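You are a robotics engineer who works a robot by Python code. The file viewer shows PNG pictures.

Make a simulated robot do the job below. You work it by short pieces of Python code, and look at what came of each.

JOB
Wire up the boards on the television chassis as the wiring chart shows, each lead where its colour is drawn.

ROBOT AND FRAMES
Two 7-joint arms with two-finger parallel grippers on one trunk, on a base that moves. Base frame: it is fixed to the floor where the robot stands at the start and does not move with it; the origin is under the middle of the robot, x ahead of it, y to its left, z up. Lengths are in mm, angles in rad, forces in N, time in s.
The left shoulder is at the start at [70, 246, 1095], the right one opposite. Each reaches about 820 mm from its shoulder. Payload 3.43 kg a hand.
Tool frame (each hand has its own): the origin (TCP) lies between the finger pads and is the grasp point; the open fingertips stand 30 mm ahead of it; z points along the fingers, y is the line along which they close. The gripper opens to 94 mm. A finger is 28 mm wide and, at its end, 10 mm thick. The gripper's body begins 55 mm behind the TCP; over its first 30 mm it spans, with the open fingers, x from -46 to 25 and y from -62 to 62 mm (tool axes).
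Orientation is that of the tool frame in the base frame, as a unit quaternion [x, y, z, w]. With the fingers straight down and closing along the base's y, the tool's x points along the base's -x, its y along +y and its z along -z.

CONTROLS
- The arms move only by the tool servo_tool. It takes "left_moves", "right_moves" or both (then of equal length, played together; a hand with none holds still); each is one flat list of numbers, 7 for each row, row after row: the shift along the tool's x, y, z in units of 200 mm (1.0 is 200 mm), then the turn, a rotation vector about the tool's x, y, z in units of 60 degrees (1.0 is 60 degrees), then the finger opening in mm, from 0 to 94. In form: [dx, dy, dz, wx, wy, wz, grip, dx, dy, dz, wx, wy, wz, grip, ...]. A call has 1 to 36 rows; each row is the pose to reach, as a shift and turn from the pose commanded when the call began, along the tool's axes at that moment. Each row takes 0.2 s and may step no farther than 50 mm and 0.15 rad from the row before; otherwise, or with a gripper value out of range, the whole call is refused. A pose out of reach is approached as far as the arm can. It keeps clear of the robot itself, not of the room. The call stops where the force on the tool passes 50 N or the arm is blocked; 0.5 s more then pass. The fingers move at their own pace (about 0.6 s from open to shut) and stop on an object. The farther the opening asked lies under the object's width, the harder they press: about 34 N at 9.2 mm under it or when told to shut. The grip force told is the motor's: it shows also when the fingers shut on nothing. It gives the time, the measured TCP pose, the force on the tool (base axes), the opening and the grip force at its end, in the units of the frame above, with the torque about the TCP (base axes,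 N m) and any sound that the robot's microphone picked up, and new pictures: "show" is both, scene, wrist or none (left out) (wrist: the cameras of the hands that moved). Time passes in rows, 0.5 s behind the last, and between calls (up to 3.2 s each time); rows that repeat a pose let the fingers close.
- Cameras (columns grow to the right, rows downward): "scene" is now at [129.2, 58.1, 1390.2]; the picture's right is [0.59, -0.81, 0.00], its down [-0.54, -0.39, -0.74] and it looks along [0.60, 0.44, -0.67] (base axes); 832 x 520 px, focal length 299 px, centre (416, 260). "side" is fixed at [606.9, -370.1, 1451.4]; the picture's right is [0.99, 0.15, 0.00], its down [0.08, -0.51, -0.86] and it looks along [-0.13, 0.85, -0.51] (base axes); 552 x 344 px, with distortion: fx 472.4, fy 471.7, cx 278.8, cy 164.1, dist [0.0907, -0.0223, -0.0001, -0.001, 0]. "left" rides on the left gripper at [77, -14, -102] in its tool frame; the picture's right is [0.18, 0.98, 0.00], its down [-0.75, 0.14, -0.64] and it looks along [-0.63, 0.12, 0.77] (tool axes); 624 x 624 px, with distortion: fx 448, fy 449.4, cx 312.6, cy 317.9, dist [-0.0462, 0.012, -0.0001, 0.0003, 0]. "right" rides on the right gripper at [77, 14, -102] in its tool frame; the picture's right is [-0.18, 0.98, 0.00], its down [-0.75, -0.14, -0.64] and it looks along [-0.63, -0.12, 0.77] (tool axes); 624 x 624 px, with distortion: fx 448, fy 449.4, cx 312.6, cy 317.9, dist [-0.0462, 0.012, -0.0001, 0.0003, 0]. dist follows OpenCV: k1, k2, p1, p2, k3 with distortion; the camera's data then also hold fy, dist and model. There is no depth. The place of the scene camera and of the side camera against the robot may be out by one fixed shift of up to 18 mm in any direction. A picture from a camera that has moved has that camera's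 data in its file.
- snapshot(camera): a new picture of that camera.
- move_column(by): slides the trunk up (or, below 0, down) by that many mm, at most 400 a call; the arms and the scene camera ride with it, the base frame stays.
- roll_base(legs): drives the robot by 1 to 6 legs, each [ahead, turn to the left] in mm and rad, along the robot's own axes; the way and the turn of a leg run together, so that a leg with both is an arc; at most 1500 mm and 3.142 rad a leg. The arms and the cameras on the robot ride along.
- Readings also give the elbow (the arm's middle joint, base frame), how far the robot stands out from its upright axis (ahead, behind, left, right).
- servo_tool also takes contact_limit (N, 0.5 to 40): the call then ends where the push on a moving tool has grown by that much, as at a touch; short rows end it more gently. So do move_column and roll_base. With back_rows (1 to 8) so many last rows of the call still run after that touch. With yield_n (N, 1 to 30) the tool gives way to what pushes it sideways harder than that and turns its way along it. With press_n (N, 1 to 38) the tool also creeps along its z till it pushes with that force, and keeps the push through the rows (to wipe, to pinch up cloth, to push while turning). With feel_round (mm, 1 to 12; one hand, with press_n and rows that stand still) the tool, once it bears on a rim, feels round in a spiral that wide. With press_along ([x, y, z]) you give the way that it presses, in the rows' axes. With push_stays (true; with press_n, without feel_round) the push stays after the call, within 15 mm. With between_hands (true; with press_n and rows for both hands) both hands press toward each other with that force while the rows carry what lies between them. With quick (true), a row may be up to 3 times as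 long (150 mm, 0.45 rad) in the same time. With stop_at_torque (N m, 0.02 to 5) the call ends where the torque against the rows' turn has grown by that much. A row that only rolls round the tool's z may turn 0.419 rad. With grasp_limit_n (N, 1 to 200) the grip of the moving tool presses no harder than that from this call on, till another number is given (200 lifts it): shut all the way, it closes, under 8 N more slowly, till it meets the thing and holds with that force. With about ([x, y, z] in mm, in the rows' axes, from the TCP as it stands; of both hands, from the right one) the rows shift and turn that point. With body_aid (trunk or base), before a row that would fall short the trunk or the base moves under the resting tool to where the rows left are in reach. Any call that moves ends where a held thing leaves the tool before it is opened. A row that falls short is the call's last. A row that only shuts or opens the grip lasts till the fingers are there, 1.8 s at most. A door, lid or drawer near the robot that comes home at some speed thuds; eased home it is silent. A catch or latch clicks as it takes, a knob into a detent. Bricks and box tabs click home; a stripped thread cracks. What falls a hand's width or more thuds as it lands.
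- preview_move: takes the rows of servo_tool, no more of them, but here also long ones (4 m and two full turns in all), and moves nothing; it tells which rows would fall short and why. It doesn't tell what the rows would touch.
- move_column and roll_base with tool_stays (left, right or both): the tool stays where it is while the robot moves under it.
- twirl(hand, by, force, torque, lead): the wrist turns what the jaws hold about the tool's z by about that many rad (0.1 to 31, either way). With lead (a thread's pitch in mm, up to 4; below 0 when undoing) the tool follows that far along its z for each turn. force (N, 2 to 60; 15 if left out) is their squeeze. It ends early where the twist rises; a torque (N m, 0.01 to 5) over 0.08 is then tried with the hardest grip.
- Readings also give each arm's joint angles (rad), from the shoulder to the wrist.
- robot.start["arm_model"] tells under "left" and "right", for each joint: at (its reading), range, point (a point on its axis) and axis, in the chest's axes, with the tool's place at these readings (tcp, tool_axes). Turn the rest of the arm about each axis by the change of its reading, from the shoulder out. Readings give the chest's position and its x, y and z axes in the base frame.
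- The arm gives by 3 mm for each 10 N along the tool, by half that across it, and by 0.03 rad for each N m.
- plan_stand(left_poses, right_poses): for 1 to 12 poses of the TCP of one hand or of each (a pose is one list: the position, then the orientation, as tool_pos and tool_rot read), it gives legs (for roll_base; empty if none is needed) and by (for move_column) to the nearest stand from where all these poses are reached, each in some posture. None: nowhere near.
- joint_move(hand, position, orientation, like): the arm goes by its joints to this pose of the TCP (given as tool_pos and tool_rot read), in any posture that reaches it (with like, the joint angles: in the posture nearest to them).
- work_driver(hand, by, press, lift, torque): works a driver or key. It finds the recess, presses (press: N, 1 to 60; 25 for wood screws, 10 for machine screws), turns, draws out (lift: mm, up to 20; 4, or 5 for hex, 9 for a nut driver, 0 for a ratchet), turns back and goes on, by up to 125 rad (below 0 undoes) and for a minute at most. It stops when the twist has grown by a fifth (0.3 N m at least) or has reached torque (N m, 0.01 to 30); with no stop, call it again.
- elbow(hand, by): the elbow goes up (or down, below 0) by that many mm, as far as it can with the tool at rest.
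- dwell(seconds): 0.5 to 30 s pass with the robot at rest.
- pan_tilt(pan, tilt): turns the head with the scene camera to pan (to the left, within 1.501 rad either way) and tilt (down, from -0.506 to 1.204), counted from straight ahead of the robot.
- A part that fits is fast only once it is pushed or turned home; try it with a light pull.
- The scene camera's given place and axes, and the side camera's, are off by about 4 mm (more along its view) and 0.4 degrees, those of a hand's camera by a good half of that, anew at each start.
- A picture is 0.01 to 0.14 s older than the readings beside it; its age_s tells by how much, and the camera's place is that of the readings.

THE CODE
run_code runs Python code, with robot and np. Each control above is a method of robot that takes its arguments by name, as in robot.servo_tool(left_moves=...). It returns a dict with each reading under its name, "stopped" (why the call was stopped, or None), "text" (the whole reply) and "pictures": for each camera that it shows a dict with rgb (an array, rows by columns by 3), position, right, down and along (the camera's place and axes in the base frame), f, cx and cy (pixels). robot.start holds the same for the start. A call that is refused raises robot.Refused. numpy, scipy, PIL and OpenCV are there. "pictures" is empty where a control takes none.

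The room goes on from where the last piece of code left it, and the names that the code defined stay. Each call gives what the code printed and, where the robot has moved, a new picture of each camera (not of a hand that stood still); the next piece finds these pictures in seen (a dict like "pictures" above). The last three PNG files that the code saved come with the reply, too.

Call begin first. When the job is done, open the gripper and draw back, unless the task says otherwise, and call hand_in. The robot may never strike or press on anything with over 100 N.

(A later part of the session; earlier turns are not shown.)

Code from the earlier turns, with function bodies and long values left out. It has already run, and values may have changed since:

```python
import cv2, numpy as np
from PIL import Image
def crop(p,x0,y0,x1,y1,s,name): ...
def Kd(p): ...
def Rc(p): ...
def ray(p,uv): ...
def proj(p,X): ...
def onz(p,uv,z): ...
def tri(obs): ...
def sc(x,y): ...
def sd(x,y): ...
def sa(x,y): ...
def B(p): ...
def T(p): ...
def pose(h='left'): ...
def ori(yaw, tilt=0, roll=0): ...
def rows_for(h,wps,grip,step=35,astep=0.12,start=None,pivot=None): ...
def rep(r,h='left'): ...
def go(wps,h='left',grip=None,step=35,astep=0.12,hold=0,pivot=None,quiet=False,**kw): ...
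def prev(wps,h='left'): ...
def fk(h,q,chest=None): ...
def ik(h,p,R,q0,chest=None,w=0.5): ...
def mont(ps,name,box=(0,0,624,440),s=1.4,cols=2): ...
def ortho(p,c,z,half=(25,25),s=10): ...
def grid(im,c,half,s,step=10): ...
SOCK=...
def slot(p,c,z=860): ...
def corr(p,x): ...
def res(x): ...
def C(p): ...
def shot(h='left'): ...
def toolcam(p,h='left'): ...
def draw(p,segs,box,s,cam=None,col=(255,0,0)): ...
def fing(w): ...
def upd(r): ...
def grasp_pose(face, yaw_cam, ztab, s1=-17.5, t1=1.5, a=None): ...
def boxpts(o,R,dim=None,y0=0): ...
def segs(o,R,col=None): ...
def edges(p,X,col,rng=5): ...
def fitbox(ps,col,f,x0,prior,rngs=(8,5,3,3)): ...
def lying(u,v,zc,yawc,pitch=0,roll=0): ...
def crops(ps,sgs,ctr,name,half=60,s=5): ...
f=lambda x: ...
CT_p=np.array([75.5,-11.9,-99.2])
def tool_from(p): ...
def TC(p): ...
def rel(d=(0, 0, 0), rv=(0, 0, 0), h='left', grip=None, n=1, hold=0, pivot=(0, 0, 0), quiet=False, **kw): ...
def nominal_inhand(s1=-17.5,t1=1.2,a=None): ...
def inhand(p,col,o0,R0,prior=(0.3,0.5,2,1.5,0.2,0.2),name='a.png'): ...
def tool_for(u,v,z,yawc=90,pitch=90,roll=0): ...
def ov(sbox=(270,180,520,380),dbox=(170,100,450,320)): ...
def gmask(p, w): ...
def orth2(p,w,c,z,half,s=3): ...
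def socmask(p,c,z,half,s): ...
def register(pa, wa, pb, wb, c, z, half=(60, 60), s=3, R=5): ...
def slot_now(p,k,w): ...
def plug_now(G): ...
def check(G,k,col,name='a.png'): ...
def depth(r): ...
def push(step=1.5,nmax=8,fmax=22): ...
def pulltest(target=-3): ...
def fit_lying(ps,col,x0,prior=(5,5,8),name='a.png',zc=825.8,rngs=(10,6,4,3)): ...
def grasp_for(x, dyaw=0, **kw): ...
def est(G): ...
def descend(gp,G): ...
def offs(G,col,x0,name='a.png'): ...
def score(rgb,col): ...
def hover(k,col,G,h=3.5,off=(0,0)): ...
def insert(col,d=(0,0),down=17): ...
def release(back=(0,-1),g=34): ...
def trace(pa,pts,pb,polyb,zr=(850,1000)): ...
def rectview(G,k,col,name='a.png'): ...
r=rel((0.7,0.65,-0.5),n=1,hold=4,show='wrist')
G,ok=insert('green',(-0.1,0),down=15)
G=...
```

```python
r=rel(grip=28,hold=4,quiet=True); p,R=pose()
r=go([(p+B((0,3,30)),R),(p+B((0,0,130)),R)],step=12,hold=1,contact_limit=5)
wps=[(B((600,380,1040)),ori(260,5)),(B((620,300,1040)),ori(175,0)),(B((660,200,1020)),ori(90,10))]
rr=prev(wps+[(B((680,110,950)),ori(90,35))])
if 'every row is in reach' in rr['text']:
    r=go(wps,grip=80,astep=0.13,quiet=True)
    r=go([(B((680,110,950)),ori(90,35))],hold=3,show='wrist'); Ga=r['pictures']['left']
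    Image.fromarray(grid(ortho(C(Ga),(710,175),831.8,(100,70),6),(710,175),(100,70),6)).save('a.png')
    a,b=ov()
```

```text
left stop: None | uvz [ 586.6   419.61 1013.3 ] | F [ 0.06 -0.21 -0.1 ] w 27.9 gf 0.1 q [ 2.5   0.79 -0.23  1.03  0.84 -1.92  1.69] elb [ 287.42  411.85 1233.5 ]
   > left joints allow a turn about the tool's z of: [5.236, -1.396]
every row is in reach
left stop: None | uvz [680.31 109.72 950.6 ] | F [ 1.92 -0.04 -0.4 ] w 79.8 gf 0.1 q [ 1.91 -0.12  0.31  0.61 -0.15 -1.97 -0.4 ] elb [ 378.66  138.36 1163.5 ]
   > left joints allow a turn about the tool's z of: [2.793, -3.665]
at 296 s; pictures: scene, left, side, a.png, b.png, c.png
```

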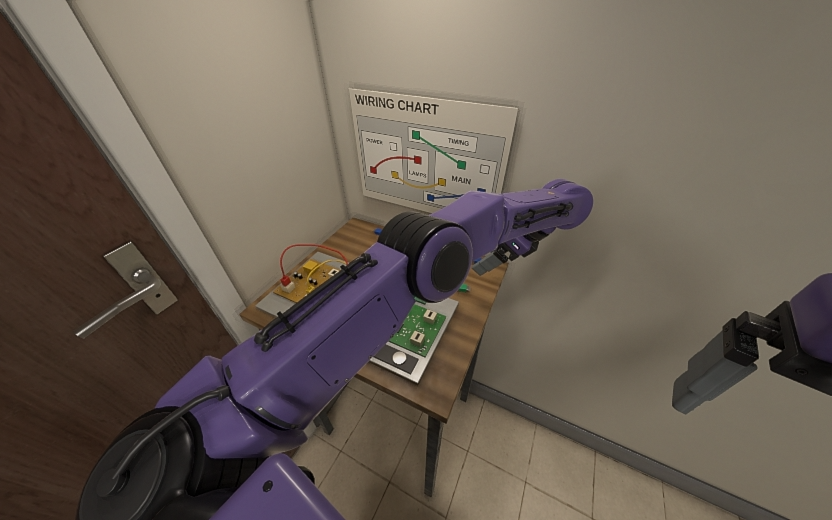

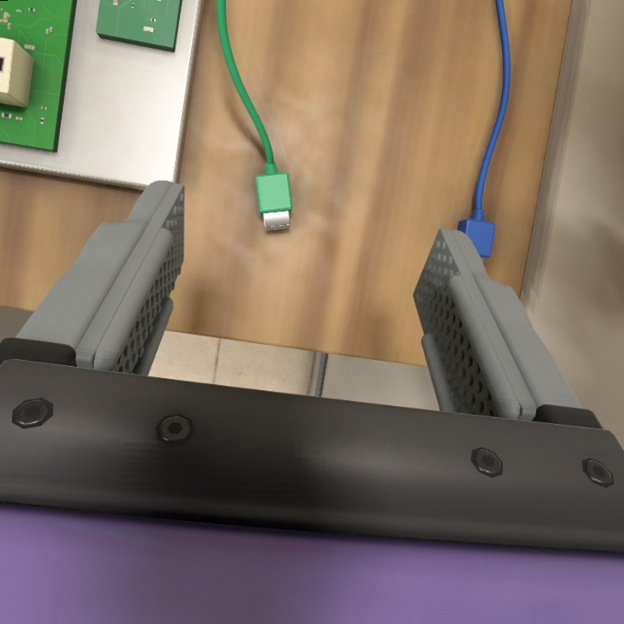

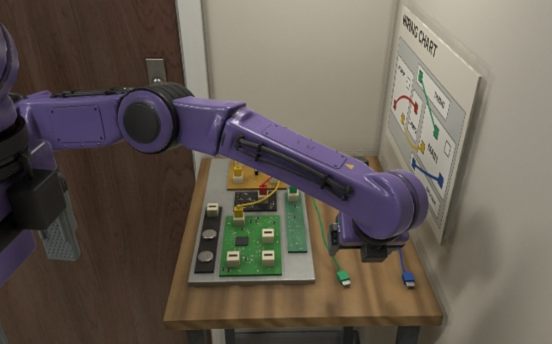

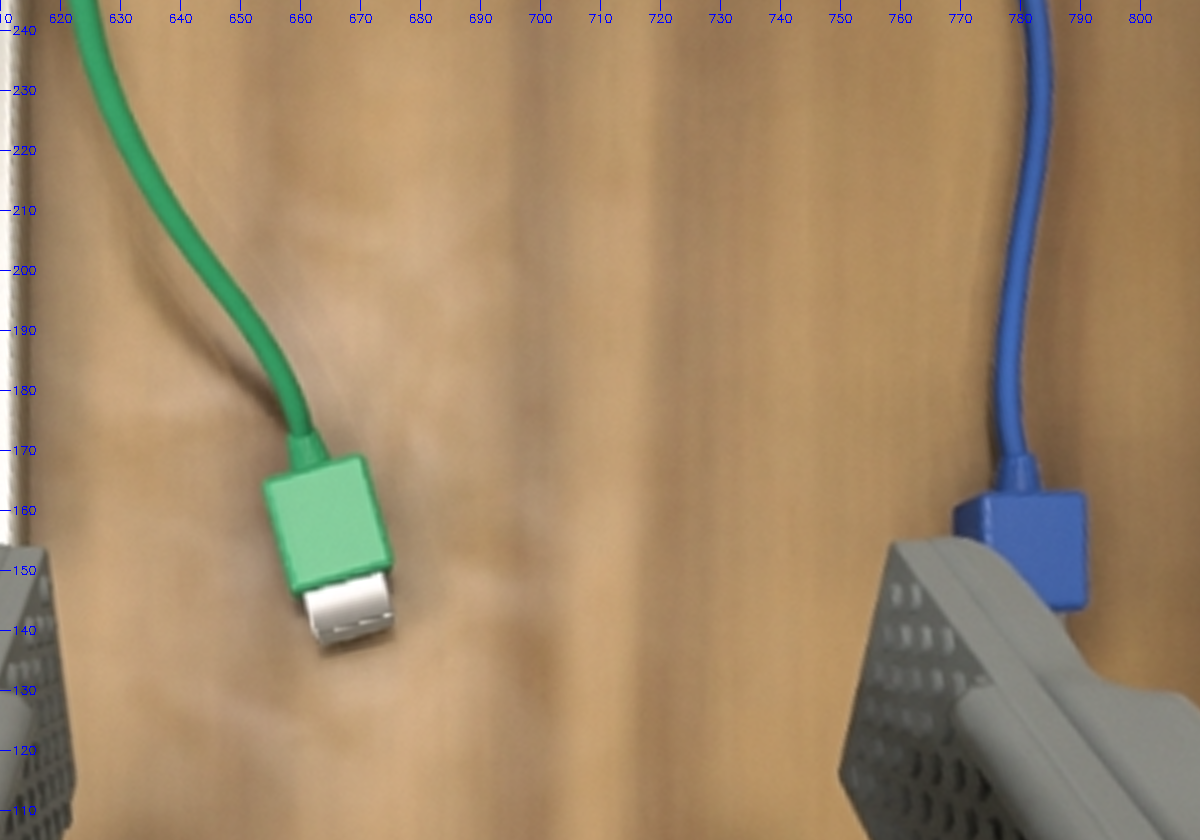

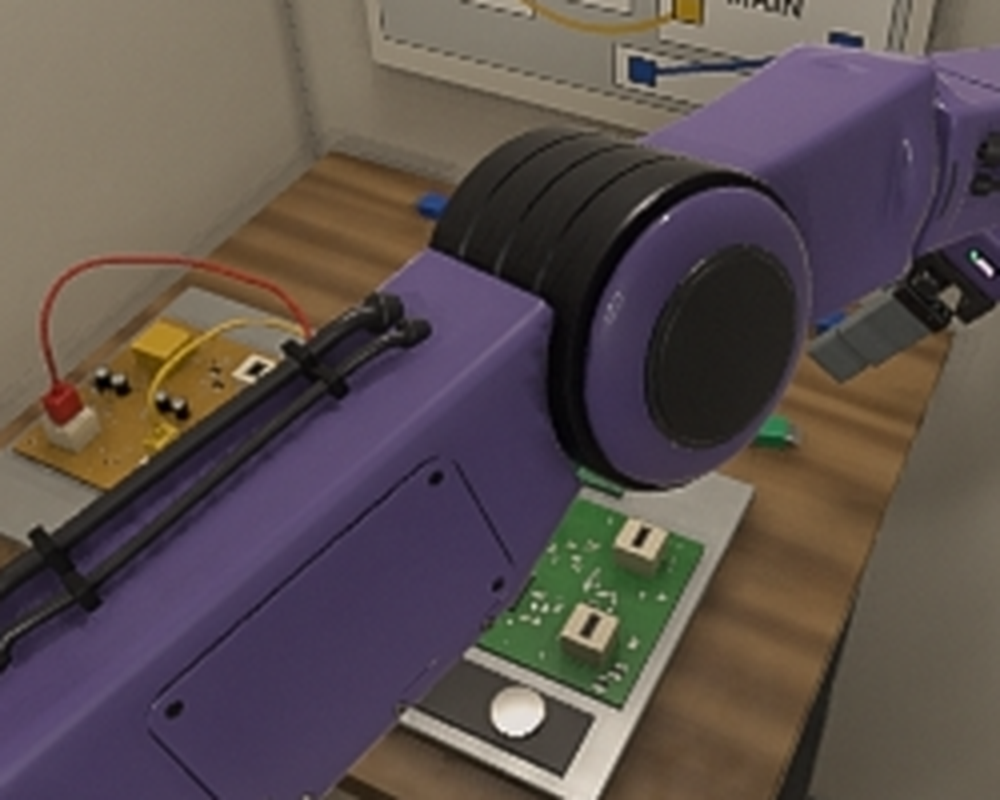

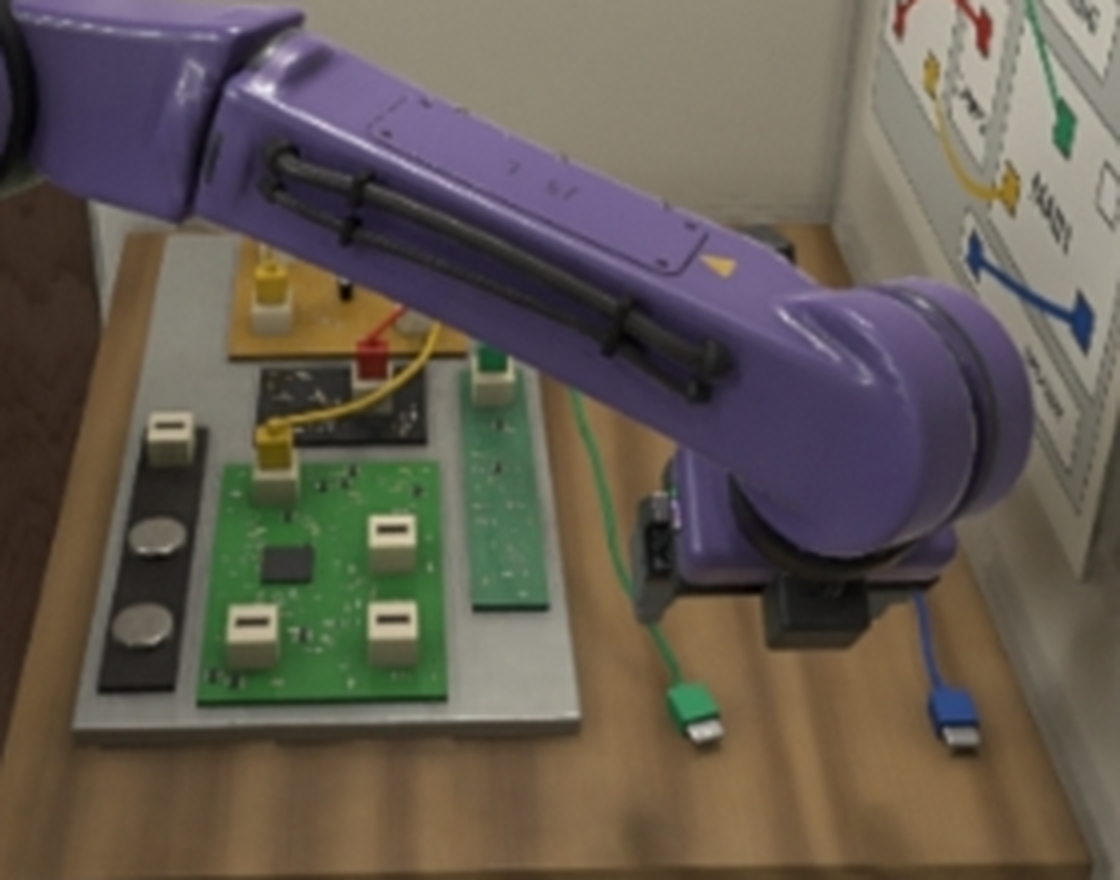

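```python
AG=45; o0,R0=nominal_inhand()
gR_=fit_lying([C(Ga)],'green',(667,148,105),name=None)
gp,gR=grasp_for(gR_,94-gR_[2]); print(T(gp),'cam',T(gp+gR@CT_p))
wps=[(B((680,160,970)),ori(94,-10)),(gp+[0,0,100],gR)]
rr=prev(wps+[(gp,gR)])
if 'every row is in reach' in rr['text']:
    r=go(wps,grip=34,quiet=True)
    r=go([(gp+[0,0,45],gR)],step=15,hold=3,contact_limit=4,show='wrist'); G0=r['pictures']['left']
    x=fit_lying([C(G0)],'green',gR_)
```

```text
green fit [666.87 149.4  105.52] n [30] rms 0.75
[662.49 177.74 852.41] cam [642.   300.14 869.17]
every row is in reach
left stop: None | uvz [663.18 177.37 896.4 ] | F [0.42 0.64 0.5 ] w 34.5 gf 0.1 q [ 1.93  0.82  0.74  1.18  0.1  -1.19 -1.26] elb [ 347.55  390.7  1145.3 ]
   > left joints allow a turn about the tool's z of: [1.92, -4.712]
green fit [668.28 146.61 103.63] n [47] rms 0.68
at 302 s; pictures: scene, left, side, a.png
```

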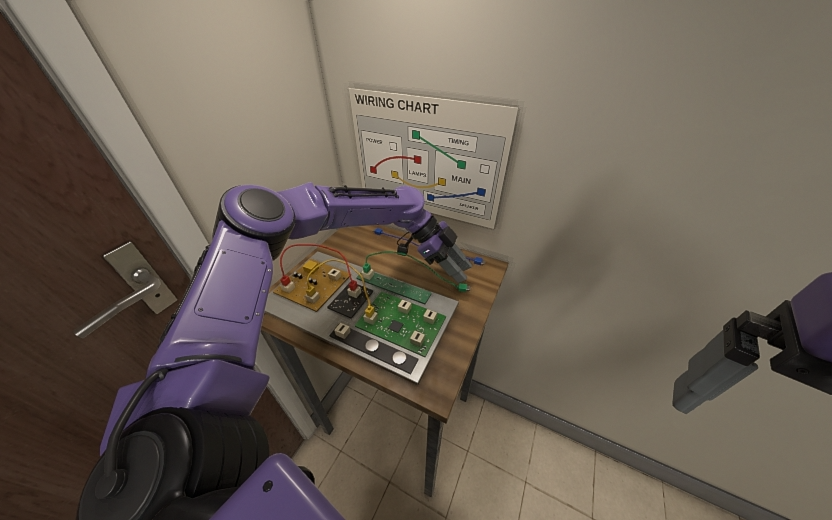

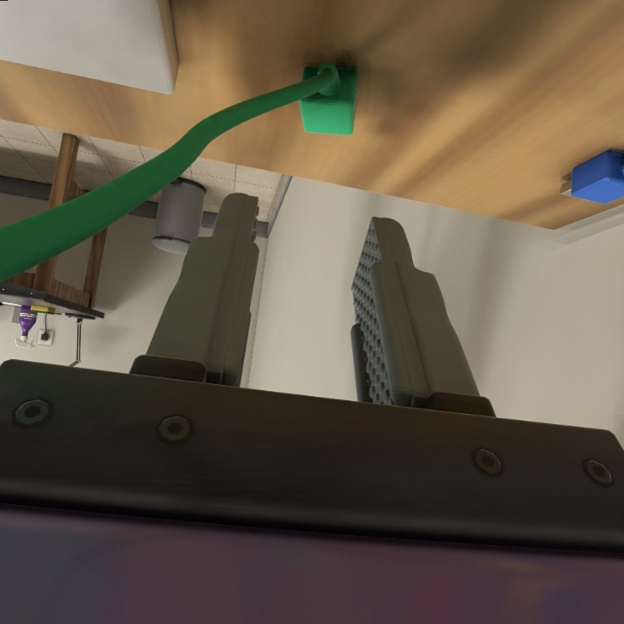

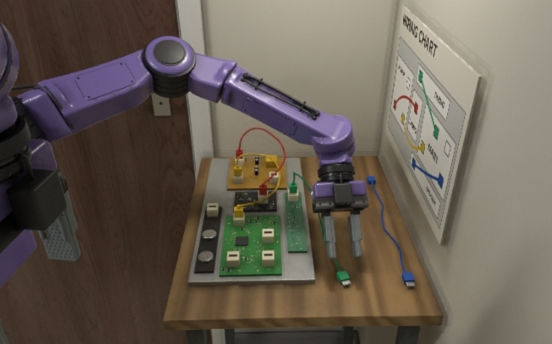

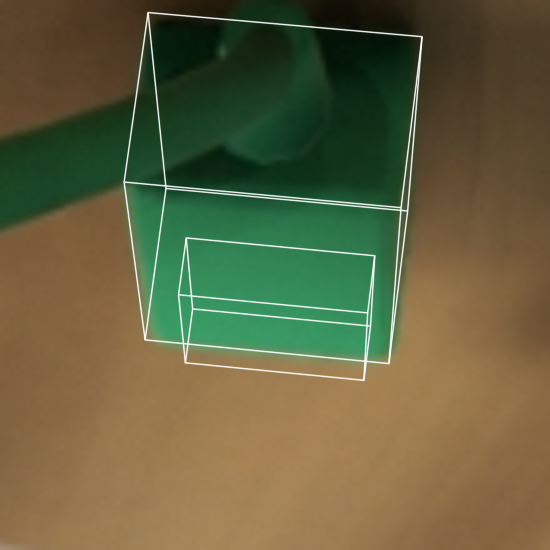

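```python
gp,gR=grasp_for((667.6,147.6,104.5),-10.5)
G1=descend(gp,G0); print(T(est(G1)[0]),T(gp))
x,d=offs(G1,'green',(667.6,147.6,104.5))
```

```text
corr [  0.14  -1.7  -44.69]
stopped in row 10 (left hand): the force on the tool changed by as much as was asked; the commanded pose now lies on the row's line, as far along as the tool got corner [663.44 164.79 819.9 ]
left stop: None | uvz [663.51 176.39 851.9 ] | F [-0.77  0.24  0.3 ] w 34.4 gf 0.0 q [ 1.82  0.8   0.76  1.14  0.12 -1.15 -1.35] elb [ 361.25  382.07 1126.  ]
   > left joints allow a turn about the tool's z of: [1.92, -4.712]
[661.95 176.54 852.  ] [663.42 175.99 852.41]
green fit [666.81 146.11 104.69   0.59] n [49] rms 0.60
offset from the planned place [ 4.6  -1.81  0.57]
at 308 s; pictures: scene, left, side, a.png
```

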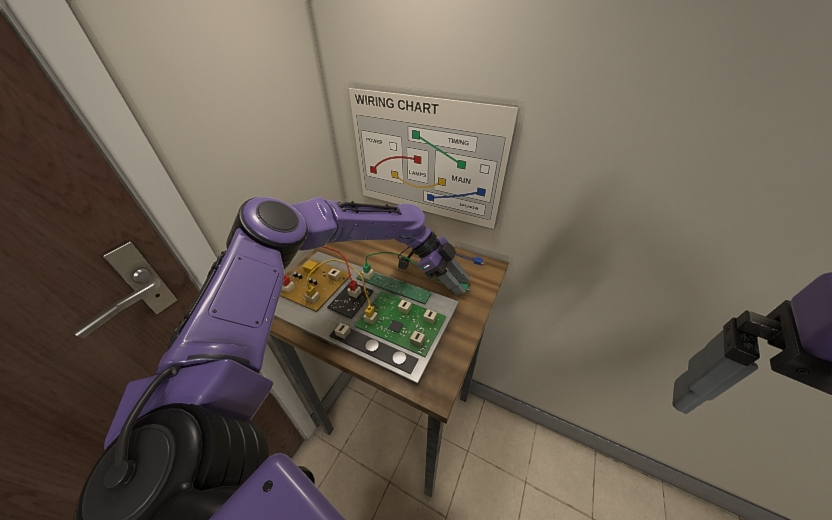

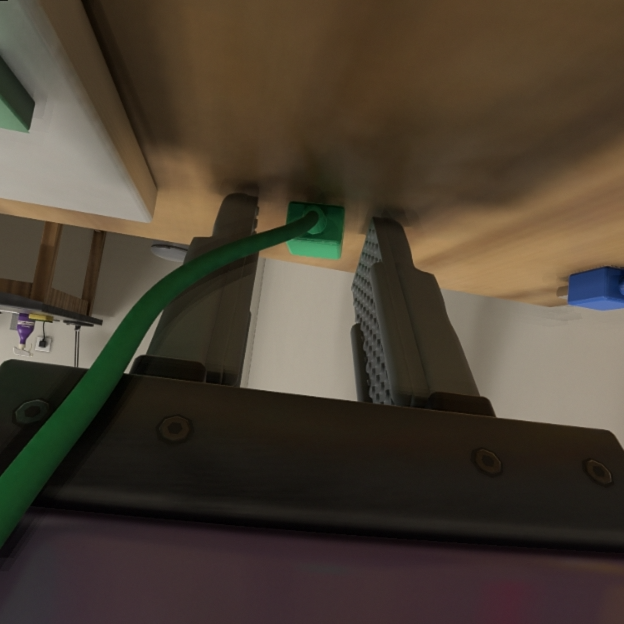

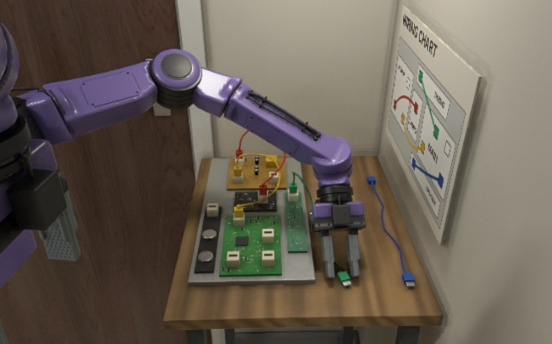

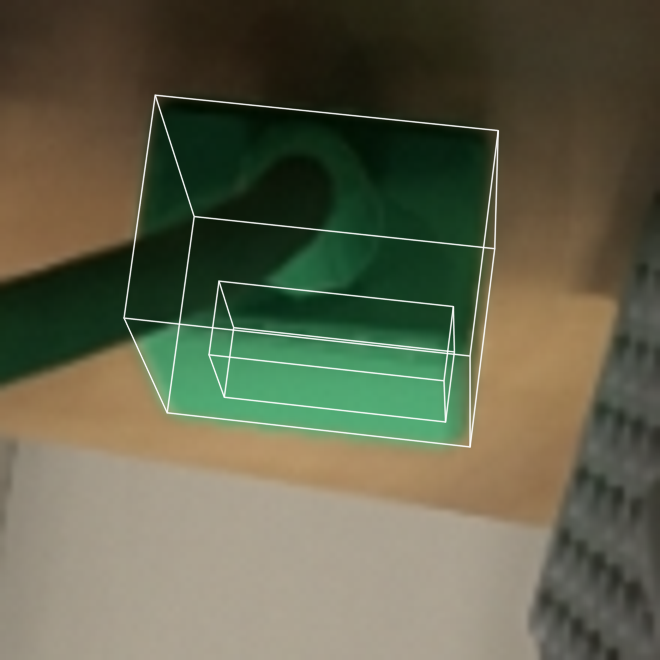

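```python
r=rel((2.2,-1.5,0),rv=(0,0,3),pivot=(14,0,30),n=2,quiet=True)
r=rel(grip=0,hold=5,show='wrist')
r=rel((0,5,45),n=5,hold=2,show='wrist'); G=r['pictures']['left']
HO,HR=o0+R0@[0.15,0,0.9],R0.copy()
su,sv=SOCK['m_grn']
wps=[tool_for(635,180,900,95,45),tool_for(570,215,905,90,90),tool_for(su,sv,895)]
rr=prev(wps)
if 'every row is in reach' in rr['text']:
    r=go(wps,step=18,astep=0.1,hold=3,pivot=HO,show='wrist'); G=r['pictures']['left']
    G=hover('m_grn','green',G,h=8,off=(0,1))
    crop(shot('side'),170,100,450,320,4,'c.png')
```

```text
left stop: None | uvz [664.05 175.38 853.6 ] | F [ 0.33 -0.97  0.4 ] w 16.7 gf 33.9 q [ 1.85  0.81  0.74  1.18  0.1  -1.08 -1.33] elb [ 354.88  384.52 1130.2 ]
   > left joints allow a turn about the tool's z of: [1.92, -4.712]
left stop: None | uvz [662.67 179.08 896.  ] | F [-0.38  0.17 -0.5 ] w 16.7 gf 33.8 q [ 1.96  0.84  0.71  1.22  0.08 -1.13 -1.25] elb [ 344.98  393.39 1150.2 ]
   > left joints allow a turn about the tool's z of: [2.094, -4.712]
every row is in reach
left stop: None | uvz [528.72 227.17 925.9 ] | F [-0.45 -0.23  0.6 ] w 16.7 gf 33.3 q [ 2.46 -0.04  0.14  1.78 -0.48 -1.4  -0.29] elb [ 311.68  177.49 1300.2 ]
   > left joints allow a turn about the tool's z of: [3.665, -0.873]
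move [ -0.84   1.68 -21.59] turn [-0.11 -0.05 -0.04]
left stop: None | uvz [529.03 231.18 903.6 ] | F [0.83 0.67 0.2 ] w 16.7 gf 33.8 q [ 2.41 -0.05  0.13  1.77 -0.51 -1.35 -0.27] elb [ 320.38  172.18 1289.6 ]
   > left joints allow a turn about the tool's z of: [3.665, -0.873]
tip [528.28 255.53 865.62] axis [ 0.   -0.06 57.3 ] x [57.3  0.  -0. ]
at 318 s; pictures: scene, left, side, a.png, b.png, c.png
```

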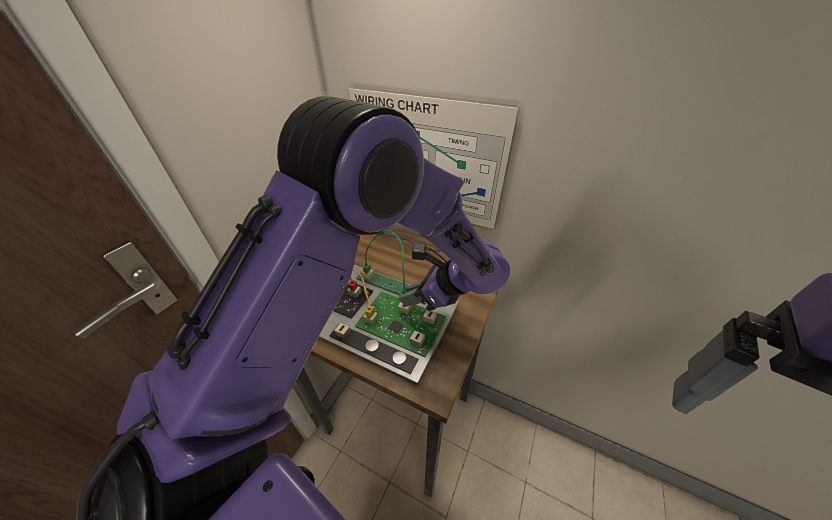

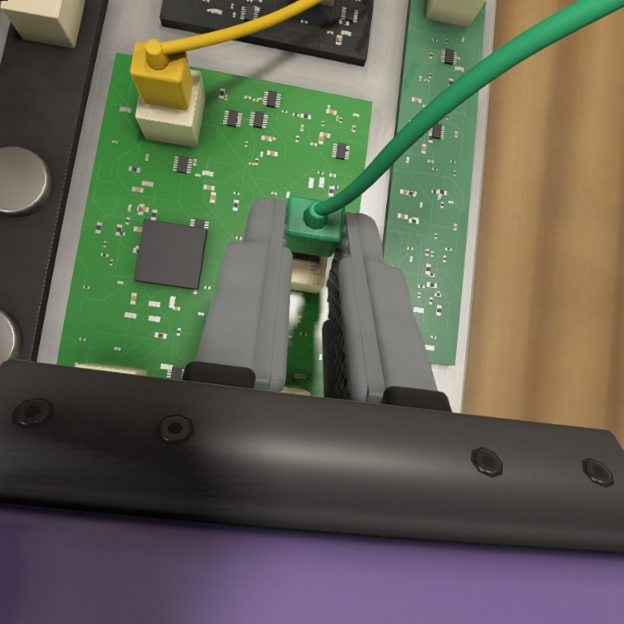

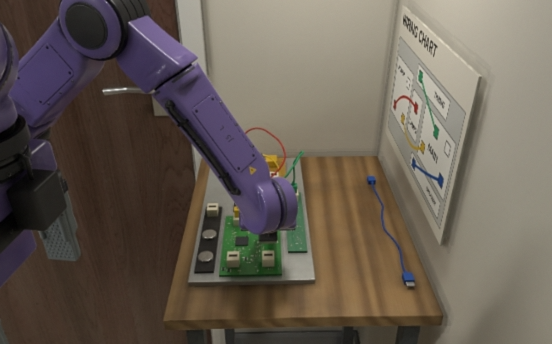

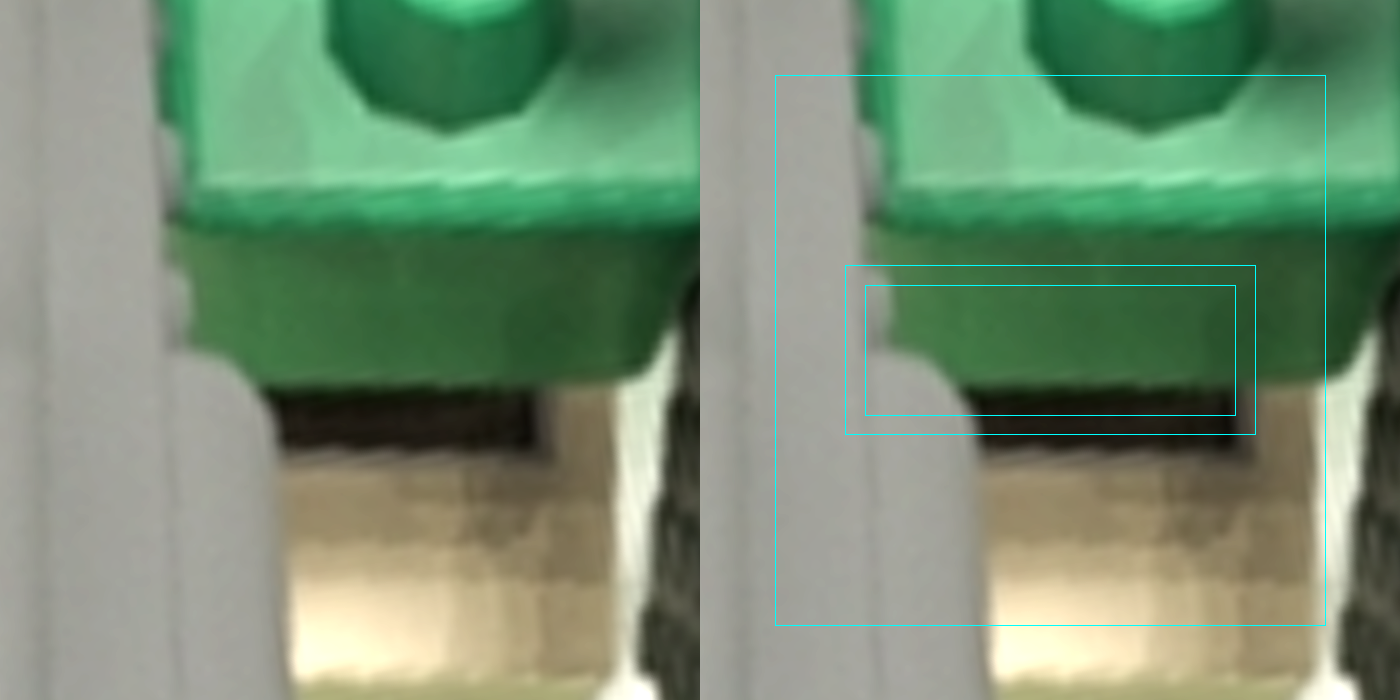

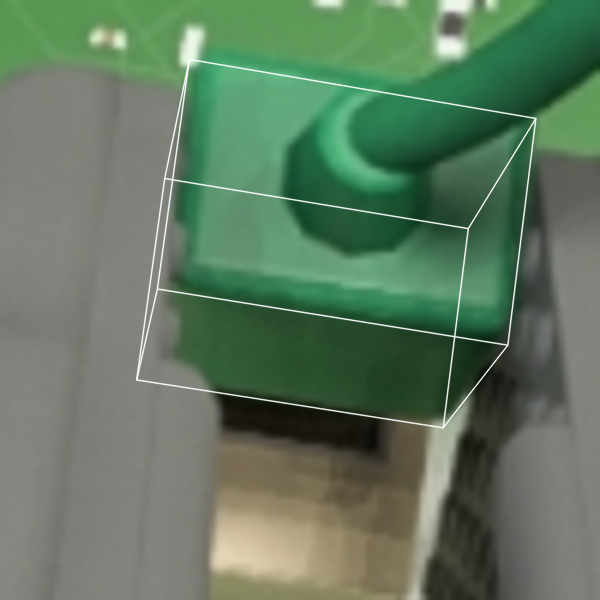

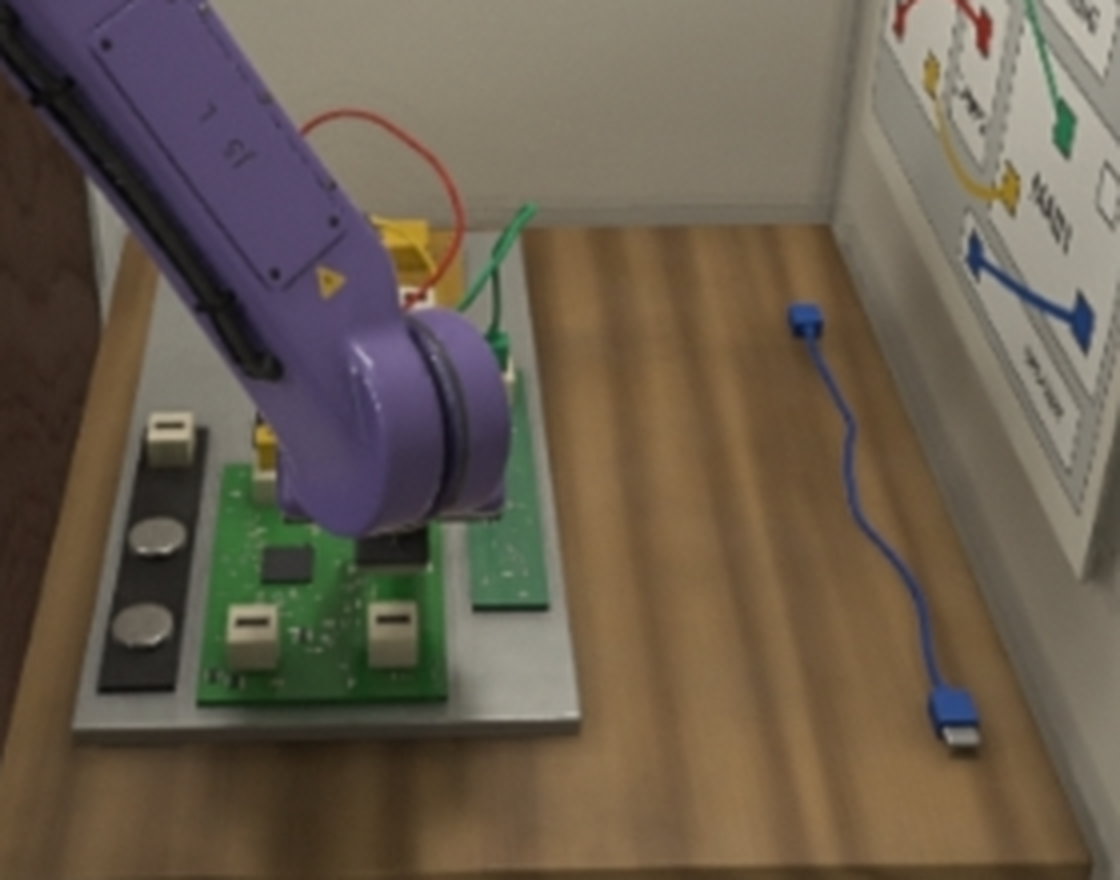

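```python
HO,HR=o0+R0@[0.15,0,0.45],R0.copy()
r=rel((0,-1.85,-5),n=2,hold=4,contact_limit=5,show='wrist'); G=r['pictures']['left']
rectview(G,'m_grn','green')
```

```text
left stop: None | uvz [528.61 228.81 899.  ] | F [ 0.57 -0.2  -0.3 ] w 16.7 gf 34.1 q [ 2.4  -0.05  0.13  1.77 -0.51 -1.35 -0.27] elb [ 322.32  173.36 1284.6 ]
   > left joints allow a turn about the tool's z of: [3.665, -0.873]
tip [528.75 253.84 860.8 ] axis [ 0.09 -0.06 57.3 ] x [57.3   0.02 -0.09]
at 320 s; pictures: scene, left, side, a.png, b.png
```

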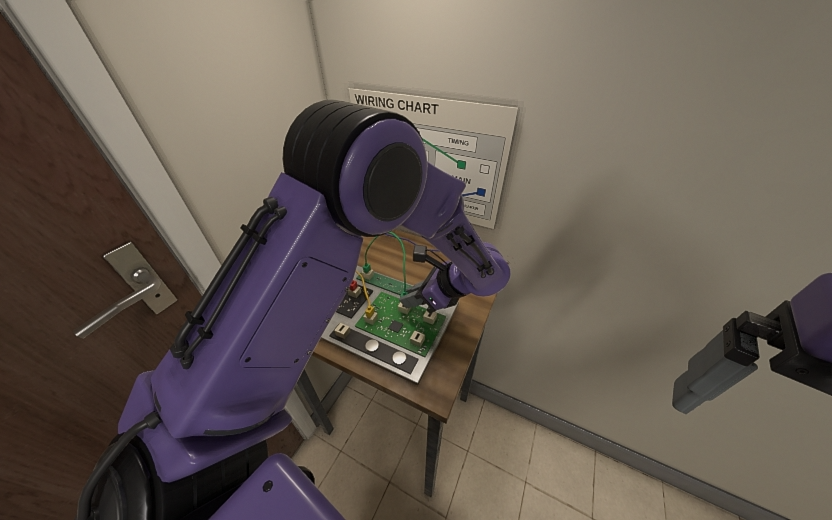

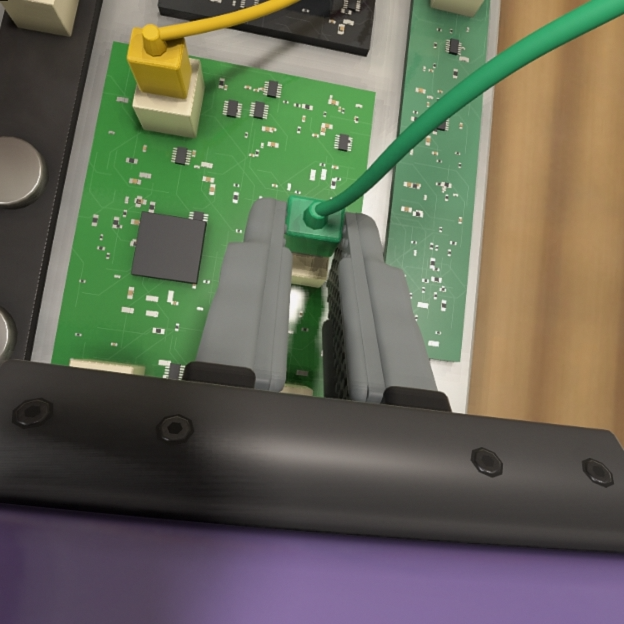

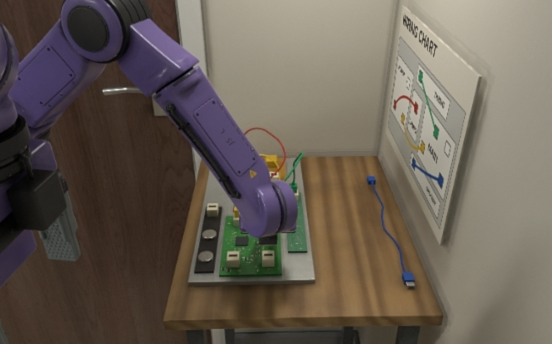

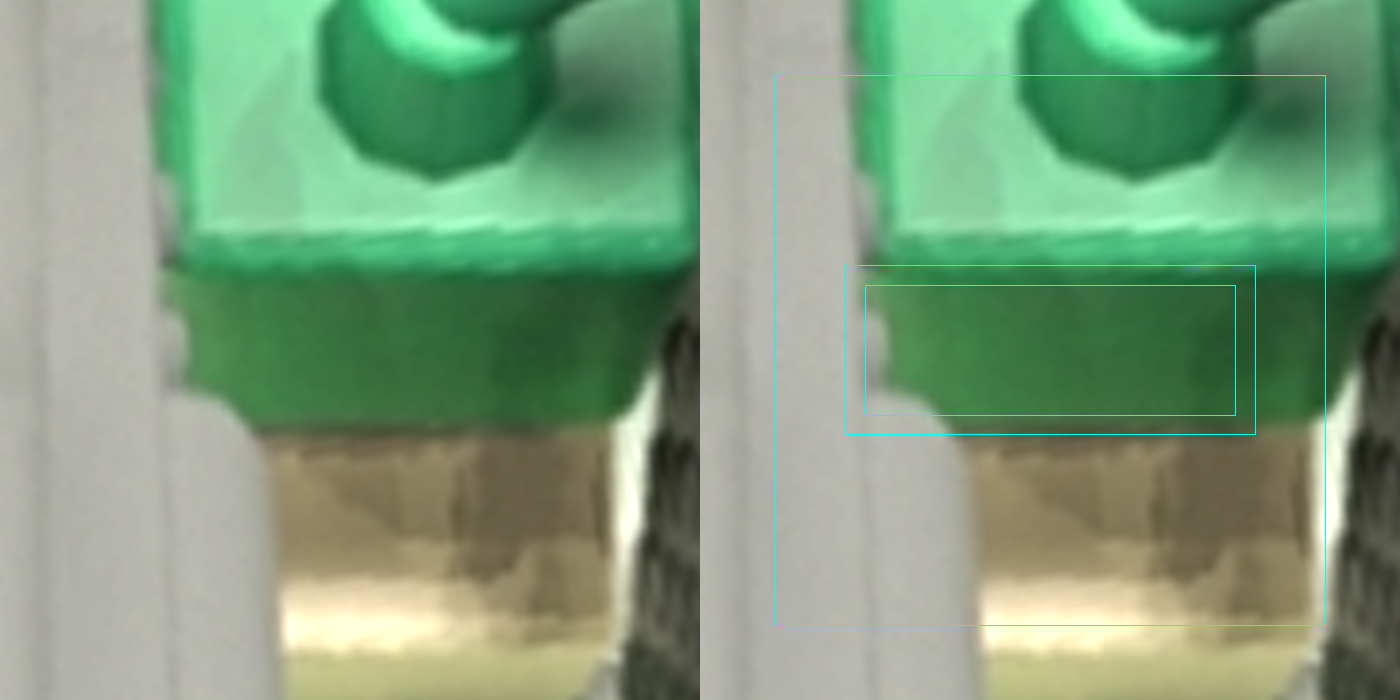

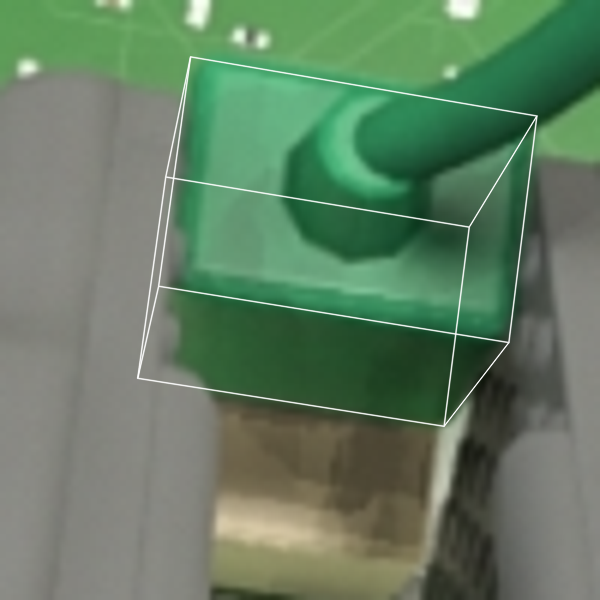

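```python
G,ok=insert('green',(-0.1,-0.1),down=15); print(ok)
if ok:
    G=pulltest(); release(g=30)
    a,b=ov()
```

```text
stopped in row 12 (left hand): the force on the tool changed by as much as was asked; the commanded pose now lies on the row's line, as far along as the tool got []
  face above socket: cam 4.0  reading 3.8 torque [0.08 0.01 0.  ]
0 F [-1.5   3.01  3.7 ] []  face above socket: cam 4.0  reading 3.8 torque [0.2  0.06 0.02]
1 F [-1.06  2.63  7.8 ] []  face above socket: cam 3.9  reading 3.4 torque [0.3  0.04 0.03]
2 F [-0.94  2.71  9.9 ] []  face above socket: cam 4.1  reading 1.9 torque [ 0.38 -0.02  0.03]
3 F [-1.12  2.84  9.2 ] []  face above socket: cam -0.2  reading -0.3 torque [0.39 0.06 0.  ]
4 F [-0.34  3.82 12.  ] ['heard: snap']  face above socket: cam 0.3  reading -0.8 torque [0.34 0.07 0.06]
5 F [-0.76  5.42 15.5 ] []  face above socket: cam -0.2  reading -0.9 torque [0.47 0.13 0.07]
True
pull F [0.19 3.93 7.4 ] []  face above socket: cam -0.9  reading -1.0 torque [ 0.33 -0.04  0.03]
pull F [ 0.07  3.24 -1.6 ] []  face above socket: cam -0.3  reading -0.9 torque [ 0.08 -0.02 -0.02]
pull F [-0.29  2.39 -2.2 ] []  face above socket: cam 0.1  reading -1.0 torque [ 0.06 -0.03 -0.01]
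pull F [ 0.52  2.35 -4.8 ] []  face above socket: cam -0.2  reading -1.0 torque [-0.01 -0.02 -0.03]
relax F [1.45 2.99 0.2 ]  face above socket: cam -0.9  reading -1.0 torque [ 0.09  0.   -0.01]
at 334 s; pictures: scene, left, side, b.png, c.png
```

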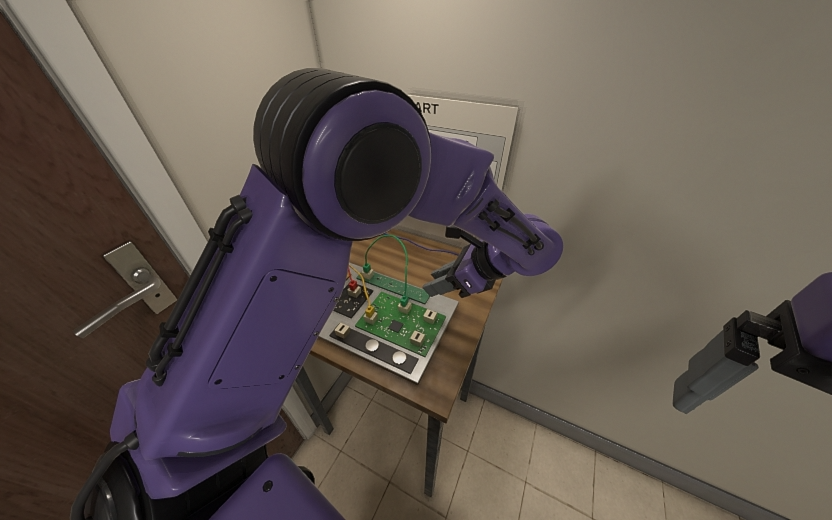

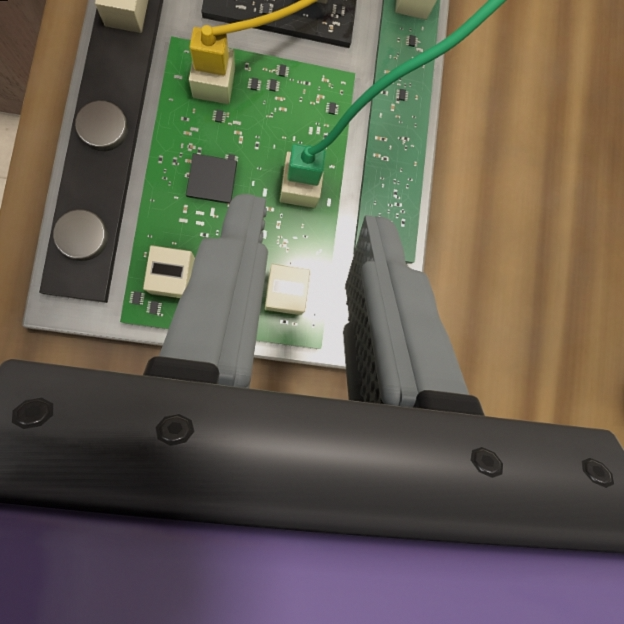

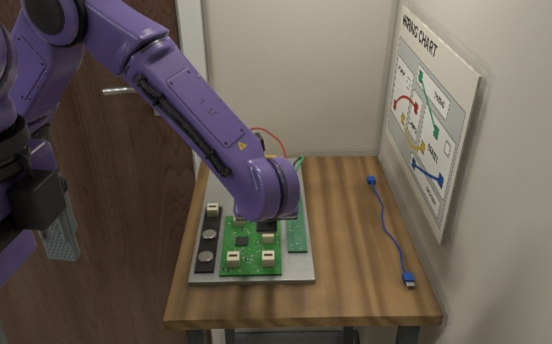

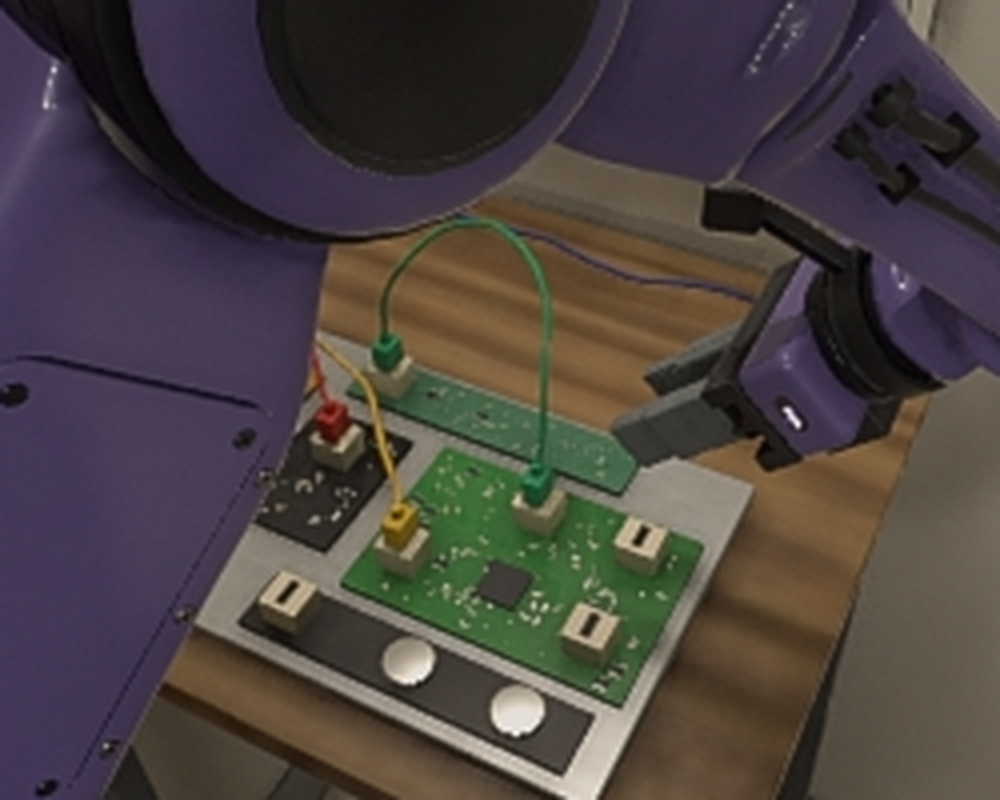

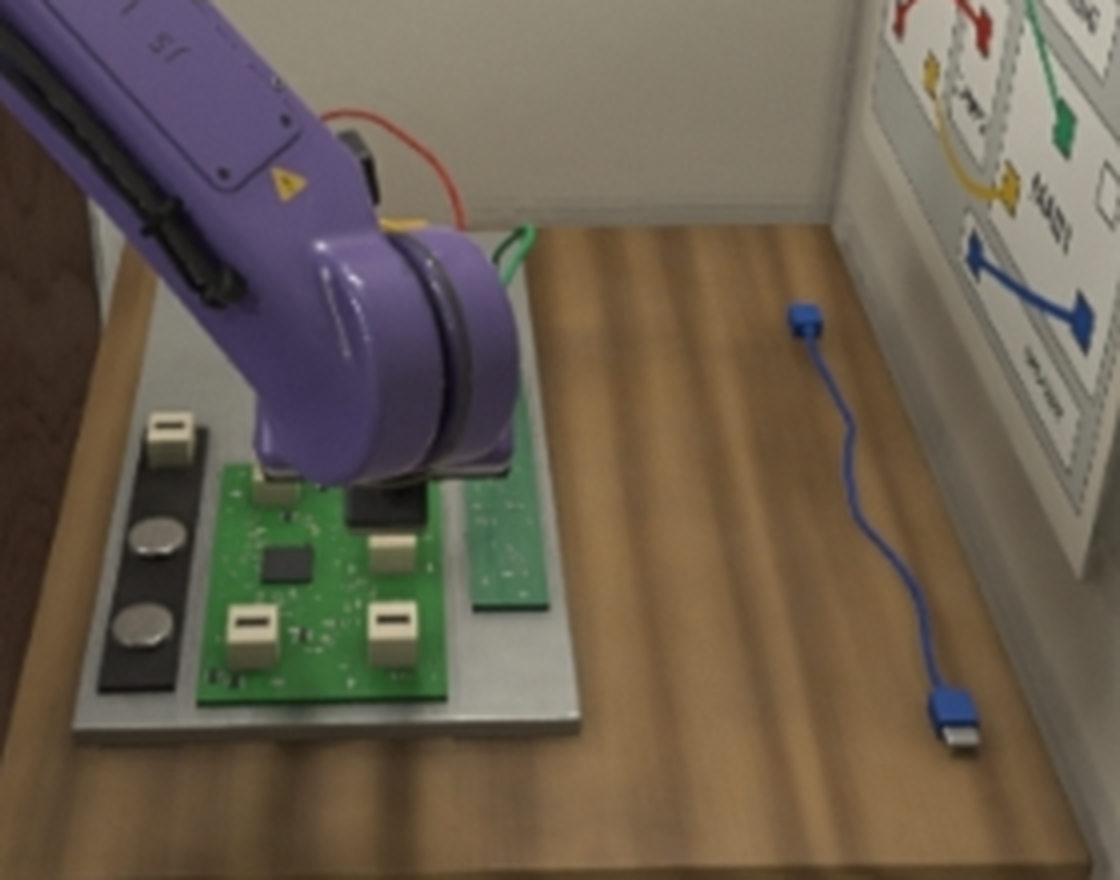

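```python
AG=46; o0,R0=nominal_inhand()
bR=np.array([782.0,143.7,90])
gp,gR=grasp_for(bR,25,s1=-14); print(T(gp),'cam',T(gp+gR@CT_p))
for P_ in ([-25,51,-55],[-25,51,-85],[25,51,-55],[-25,50,-125],[-46,20,-55]): print(T(gp+gR@np.array(P_)))
wps=[(B((640,140,1000)),ori(95,0)),(gp+B((-50,0,110)),gR),(gp+B((-15,0,45)),gR)]
rr=prev(wps+[(gp,gR)])
if 'every row is in reach' in rr['text']:
    r=go(wps[:2],grip=38,quiet=True)
    r=go(wps[2:],step=12,hold=3,contact_limit=4,show='wrist'); G0=r['pictures']['left']
    x=fit_lying([C(G0)],'blue',bR)
    a,b=ov(sbox=(300,150,550,350))
```

```text
[776.14 168.26 852.21] cam [713.04 275.43 866.81]
[812.99 209.93 908.4 ]
[803.87 229.49 929.24]
[798.31 241.41 872.43]
[790.8  255.14 957.03]
[791.05 183.61 923.51]
every row is in reach
left stop: None | uvz [760.32 167.31 897.  ] | F [-0.12 -0.08  0.3 ] w 37.7 gf 0.0 q [ 1.79  0.59  0.73  0.8   0.22 -1.04 -1.11] elb [ 385.37  329.23 1123.9 ]
   > left joints allow a turn about the tool's z of: [2.094, -4.363]
blue fit [784.5  143.17  98.7 ] n [52] rms 0.90
at 341 s; pictures: scene, left, side, a.png, b.png, c.png
```

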